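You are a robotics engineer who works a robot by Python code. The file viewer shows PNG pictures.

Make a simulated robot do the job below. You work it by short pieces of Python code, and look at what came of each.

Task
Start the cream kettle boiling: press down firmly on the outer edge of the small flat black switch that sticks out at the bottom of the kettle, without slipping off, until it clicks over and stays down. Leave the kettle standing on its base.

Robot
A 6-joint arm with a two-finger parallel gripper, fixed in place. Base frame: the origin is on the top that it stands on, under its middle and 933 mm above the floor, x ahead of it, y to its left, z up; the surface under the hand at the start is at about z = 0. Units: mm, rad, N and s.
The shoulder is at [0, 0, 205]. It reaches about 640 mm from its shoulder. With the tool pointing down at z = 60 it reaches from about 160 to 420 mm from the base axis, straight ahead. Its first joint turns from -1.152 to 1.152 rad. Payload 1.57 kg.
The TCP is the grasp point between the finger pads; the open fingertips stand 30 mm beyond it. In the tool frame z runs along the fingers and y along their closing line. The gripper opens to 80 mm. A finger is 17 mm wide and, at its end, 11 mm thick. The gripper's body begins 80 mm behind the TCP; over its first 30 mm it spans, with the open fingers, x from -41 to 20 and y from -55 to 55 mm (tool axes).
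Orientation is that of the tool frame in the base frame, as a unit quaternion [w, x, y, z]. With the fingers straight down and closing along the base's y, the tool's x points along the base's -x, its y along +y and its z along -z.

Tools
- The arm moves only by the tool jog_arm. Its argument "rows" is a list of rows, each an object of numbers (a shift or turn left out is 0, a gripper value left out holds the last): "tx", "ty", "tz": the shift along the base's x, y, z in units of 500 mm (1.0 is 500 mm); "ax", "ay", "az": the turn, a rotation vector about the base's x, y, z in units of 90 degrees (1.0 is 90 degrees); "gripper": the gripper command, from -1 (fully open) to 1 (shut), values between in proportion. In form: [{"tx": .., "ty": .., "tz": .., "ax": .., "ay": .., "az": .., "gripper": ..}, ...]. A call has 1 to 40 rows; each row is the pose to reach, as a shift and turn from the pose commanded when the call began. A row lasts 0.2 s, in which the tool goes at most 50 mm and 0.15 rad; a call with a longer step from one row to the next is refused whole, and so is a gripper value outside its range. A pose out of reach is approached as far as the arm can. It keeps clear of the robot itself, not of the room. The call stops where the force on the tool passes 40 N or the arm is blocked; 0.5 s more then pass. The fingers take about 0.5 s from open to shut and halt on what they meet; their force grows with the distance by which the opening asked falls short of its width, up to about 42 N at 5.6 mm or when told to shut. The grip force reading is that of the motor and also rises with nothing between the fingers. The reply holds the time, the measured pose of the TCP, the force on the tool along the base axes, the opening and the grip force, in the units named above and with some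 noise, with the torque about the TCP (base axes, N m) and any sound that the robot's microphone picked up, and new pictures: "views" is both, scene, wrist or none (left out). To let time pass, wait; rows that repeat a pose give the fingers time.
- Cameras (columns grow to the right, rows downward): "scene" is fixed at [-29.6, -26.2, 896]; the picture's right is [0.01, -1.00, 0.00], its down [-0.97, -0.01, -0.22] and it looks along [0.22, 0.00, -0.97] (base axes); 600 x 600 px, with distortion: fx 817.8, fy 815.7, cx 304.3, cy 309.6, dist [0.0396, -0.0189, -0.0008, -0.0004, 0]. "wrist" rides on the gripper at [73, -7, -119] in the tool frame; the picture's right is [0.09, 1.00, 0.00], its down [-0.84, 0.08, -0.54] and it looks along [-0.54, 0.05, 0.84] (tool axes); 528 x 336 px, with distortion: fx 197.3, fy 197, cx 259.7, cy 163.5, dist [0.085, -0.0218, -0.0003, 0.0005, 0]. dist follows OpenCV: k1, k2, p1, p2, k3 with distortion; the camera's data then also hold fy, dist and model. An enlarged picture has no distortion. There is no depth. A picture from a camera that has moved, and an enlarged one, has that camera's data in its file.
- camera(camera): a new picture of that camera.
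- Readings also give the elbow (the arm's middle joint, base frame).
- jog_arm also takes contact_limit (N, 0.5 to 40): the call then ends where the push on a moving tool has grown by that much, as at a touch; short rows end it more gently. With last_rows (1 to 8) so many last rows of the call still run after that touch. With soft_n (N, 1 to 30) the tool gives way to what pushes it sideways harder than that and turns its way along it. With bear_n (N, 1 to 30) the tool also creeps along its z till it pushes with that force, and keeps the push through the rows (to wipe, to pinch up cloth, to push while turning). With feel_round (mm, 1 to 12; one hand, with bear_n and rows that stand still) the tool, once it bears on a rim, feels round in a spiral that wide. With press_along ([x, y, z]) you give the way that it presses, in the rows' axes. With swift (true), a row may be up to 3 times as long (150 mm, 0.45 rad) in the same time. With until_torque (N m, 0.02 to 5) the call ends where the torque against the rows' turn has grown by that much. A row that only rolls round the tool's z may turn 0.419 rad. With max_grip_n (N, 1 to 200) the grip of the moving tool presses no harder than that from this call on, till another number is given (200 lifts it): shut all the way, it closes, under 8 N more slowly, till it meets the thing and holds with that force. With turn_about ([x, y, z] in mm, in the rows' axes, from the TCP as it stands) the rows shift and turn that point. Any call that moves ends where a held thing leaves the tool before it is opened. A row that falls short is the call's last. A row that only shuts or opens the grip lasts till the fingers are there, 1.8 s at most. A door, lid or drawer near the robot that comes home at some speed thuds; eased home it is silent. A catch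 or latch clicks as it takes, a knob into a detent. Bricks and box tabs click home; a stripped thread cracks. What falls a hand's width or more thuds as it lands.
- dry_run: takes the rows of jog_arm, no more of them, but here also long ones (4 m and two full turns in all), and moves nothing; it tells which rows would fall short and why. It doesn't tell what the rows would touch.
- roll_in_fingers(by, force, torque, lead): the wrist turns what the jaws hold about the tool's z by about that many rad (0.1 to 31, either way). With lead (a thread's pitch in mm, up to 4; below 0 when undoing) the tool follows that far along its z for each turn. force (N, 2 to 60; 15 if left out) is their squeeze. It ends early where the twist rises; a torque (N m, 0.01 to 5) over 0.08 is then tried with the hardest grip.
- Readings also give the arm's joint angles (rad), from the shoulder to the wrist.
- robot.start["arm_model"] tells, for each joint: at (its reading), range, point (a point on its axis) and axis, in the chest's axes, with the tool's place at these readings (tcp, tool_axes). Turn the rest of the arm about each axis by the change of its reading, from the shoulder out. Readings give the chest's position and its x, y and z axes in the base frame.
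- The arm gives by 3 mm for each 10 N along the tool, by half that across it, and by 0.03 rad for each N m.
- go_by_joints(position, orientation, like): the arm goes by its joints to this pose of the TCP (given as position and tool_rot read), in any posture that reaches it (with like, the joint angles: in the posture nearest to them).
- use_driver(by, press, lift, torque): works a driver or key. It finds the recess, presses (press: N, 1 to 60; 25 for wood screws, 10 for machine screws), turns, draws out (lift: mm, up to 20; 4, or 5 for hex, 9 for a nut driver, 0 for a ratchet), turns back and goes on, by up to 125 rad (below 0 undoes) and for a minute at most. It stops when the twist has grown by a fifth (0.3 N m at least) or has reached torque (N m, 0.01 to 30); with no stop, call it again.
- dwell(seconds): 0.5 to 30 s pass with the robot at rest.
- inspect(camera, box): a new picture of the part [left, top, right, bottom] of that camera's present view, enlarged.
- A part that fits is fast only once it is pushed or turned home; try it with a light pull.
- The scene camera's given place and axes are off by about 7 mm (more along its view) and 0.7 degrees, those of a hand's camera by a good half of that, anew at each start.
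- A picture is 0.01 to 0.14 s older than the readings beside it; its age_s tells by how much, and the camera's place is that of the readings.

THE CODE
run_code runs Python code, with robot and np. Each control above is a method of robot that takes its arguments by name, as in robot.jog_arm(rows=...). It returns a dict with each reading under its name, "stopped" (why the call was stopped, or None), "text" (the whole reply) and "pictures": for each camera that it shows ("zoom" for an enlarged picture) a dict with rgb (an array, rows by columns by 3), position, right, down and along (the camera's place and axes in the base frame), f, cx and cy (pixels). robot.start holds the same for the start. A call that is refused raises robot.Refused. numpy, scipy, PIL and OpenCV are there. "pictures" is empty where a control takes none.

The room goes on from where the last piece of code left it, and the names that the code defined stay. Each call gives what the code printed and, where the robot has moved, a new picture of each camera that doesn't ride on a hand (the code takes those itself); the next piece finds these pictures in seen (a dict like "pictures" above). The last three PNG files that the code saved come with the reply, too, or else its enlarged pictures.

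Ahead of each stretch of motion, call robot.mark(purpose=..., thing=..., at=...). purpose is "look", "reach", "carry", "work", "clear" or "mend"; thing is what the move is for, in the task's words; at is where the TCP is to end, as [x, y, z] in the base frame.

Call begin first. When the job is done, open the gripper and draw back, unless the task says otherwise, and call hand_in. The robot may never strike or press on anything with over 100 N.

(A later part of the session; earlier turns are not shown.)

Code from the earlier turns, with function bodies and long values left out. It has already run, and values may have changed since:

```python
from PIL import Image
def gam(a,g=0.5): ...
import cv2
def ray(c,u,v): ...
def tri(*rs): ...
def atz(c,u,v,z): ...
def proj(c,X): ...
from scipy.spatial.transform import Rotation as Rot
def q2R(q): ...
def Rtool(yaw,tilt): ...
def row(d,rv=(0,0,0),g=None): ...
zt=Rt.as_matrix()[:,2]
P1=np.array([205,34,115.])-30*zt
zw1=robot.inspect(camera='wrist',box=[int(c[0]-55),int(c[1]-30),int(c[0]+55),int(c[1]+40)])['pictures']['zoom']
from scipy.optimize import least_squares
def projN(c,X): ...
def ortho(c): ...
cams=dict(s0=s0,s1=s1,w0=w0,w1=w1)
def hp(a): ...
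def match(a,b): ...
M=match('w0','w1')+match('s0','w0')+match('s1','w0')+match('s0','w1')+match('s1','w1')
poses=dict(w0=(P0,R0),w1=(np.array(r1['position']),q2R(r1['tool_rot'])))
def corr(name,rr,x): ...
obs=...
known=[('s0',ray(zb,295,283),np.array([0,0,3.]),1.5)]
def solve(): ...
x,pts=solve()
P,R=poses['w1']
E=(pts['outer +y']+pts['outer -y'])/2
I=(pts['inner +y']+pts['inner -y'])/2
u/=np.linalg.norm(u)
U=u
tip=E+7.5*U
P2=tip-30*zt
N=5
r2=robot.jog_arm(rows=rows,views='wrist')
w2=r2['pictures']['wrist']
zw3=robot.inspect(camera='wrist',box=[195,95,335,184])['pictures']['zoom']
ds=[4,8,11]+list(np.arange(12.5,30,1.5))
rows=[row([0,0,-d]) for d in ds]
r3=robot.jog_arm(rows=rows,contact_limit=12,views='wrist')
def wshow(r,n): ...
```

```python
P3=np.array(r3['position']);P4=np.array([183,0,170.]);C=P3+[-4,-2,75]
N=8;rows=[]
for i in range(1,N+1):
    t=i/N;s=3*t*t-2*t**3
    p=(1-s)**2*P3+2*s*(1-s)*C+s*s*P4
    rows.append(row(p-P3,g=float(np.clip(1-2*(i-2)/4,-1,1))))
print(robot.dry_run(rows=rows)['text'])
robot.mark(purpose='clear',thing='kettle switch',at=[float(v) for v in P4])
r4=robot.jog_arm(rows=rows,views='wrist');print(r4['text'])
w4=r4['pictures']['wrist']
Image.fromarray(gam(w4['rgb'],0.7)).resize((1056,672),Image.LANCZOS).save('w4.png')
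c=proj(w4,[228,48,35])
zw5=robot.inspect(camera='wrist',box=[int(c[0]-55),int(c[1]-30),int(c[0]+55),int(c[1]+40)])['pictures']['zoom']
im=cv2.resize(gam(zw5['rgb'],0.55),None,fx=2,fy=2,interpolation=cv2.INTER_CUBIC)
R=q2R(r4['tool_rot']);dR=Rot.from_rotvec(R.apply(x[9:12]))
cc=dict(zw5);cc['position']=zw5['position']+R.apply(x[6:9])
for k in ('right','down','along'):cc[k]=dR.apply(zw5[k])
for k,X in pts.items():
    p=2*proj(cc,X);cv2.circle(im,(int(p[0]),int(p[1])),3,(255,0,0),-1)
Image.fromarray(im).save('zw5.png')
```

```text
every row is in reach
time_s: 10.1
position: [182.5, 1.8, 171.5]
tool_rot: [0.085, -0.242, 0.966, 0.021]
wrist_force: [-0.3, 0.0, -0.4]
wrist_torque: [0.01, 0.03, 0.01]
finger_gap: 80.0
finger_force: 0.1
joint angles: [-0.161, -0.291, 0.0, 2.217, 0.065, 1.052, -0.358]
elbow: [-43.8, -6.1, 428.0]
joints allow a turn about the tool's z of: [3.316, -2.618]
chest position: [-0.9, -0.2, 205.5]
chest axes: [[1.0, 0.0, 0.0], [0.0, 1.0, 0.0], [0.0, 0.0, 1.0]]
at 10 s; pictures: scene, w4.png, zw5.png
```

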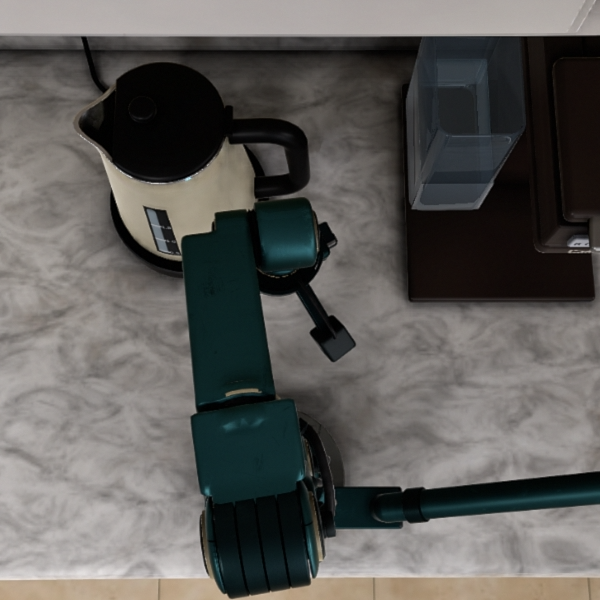

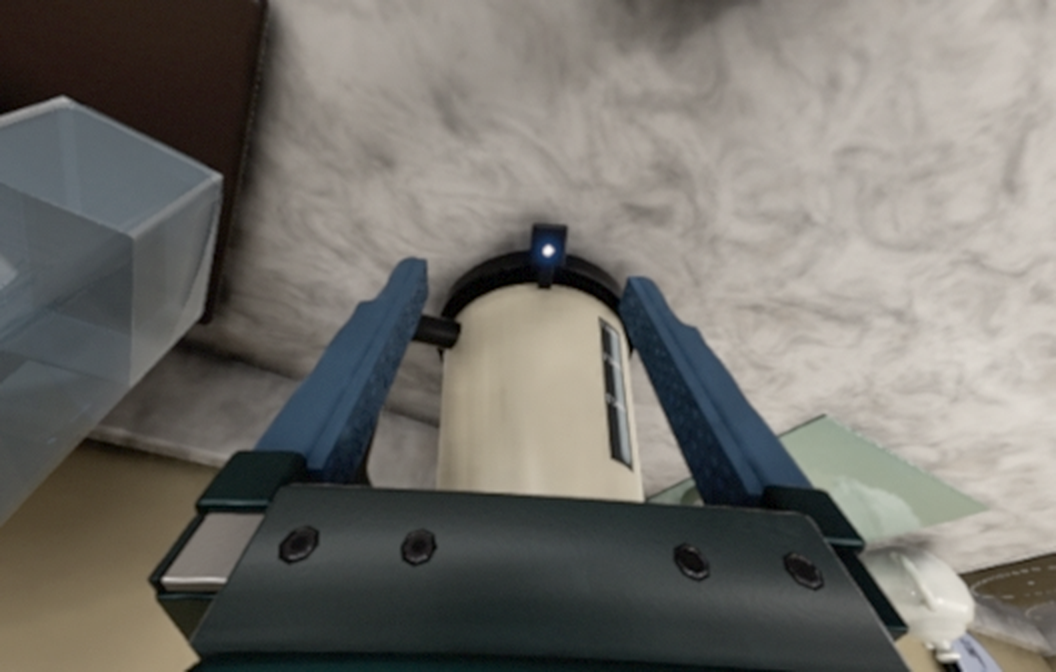

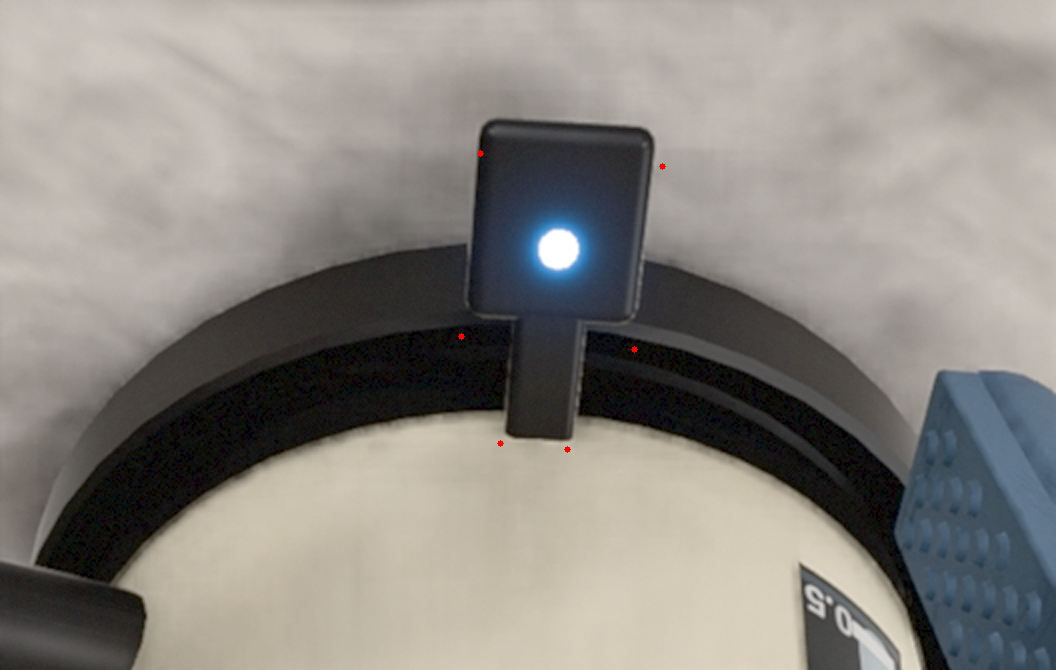

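Request:
hand_in()

```text
Handed in.
```

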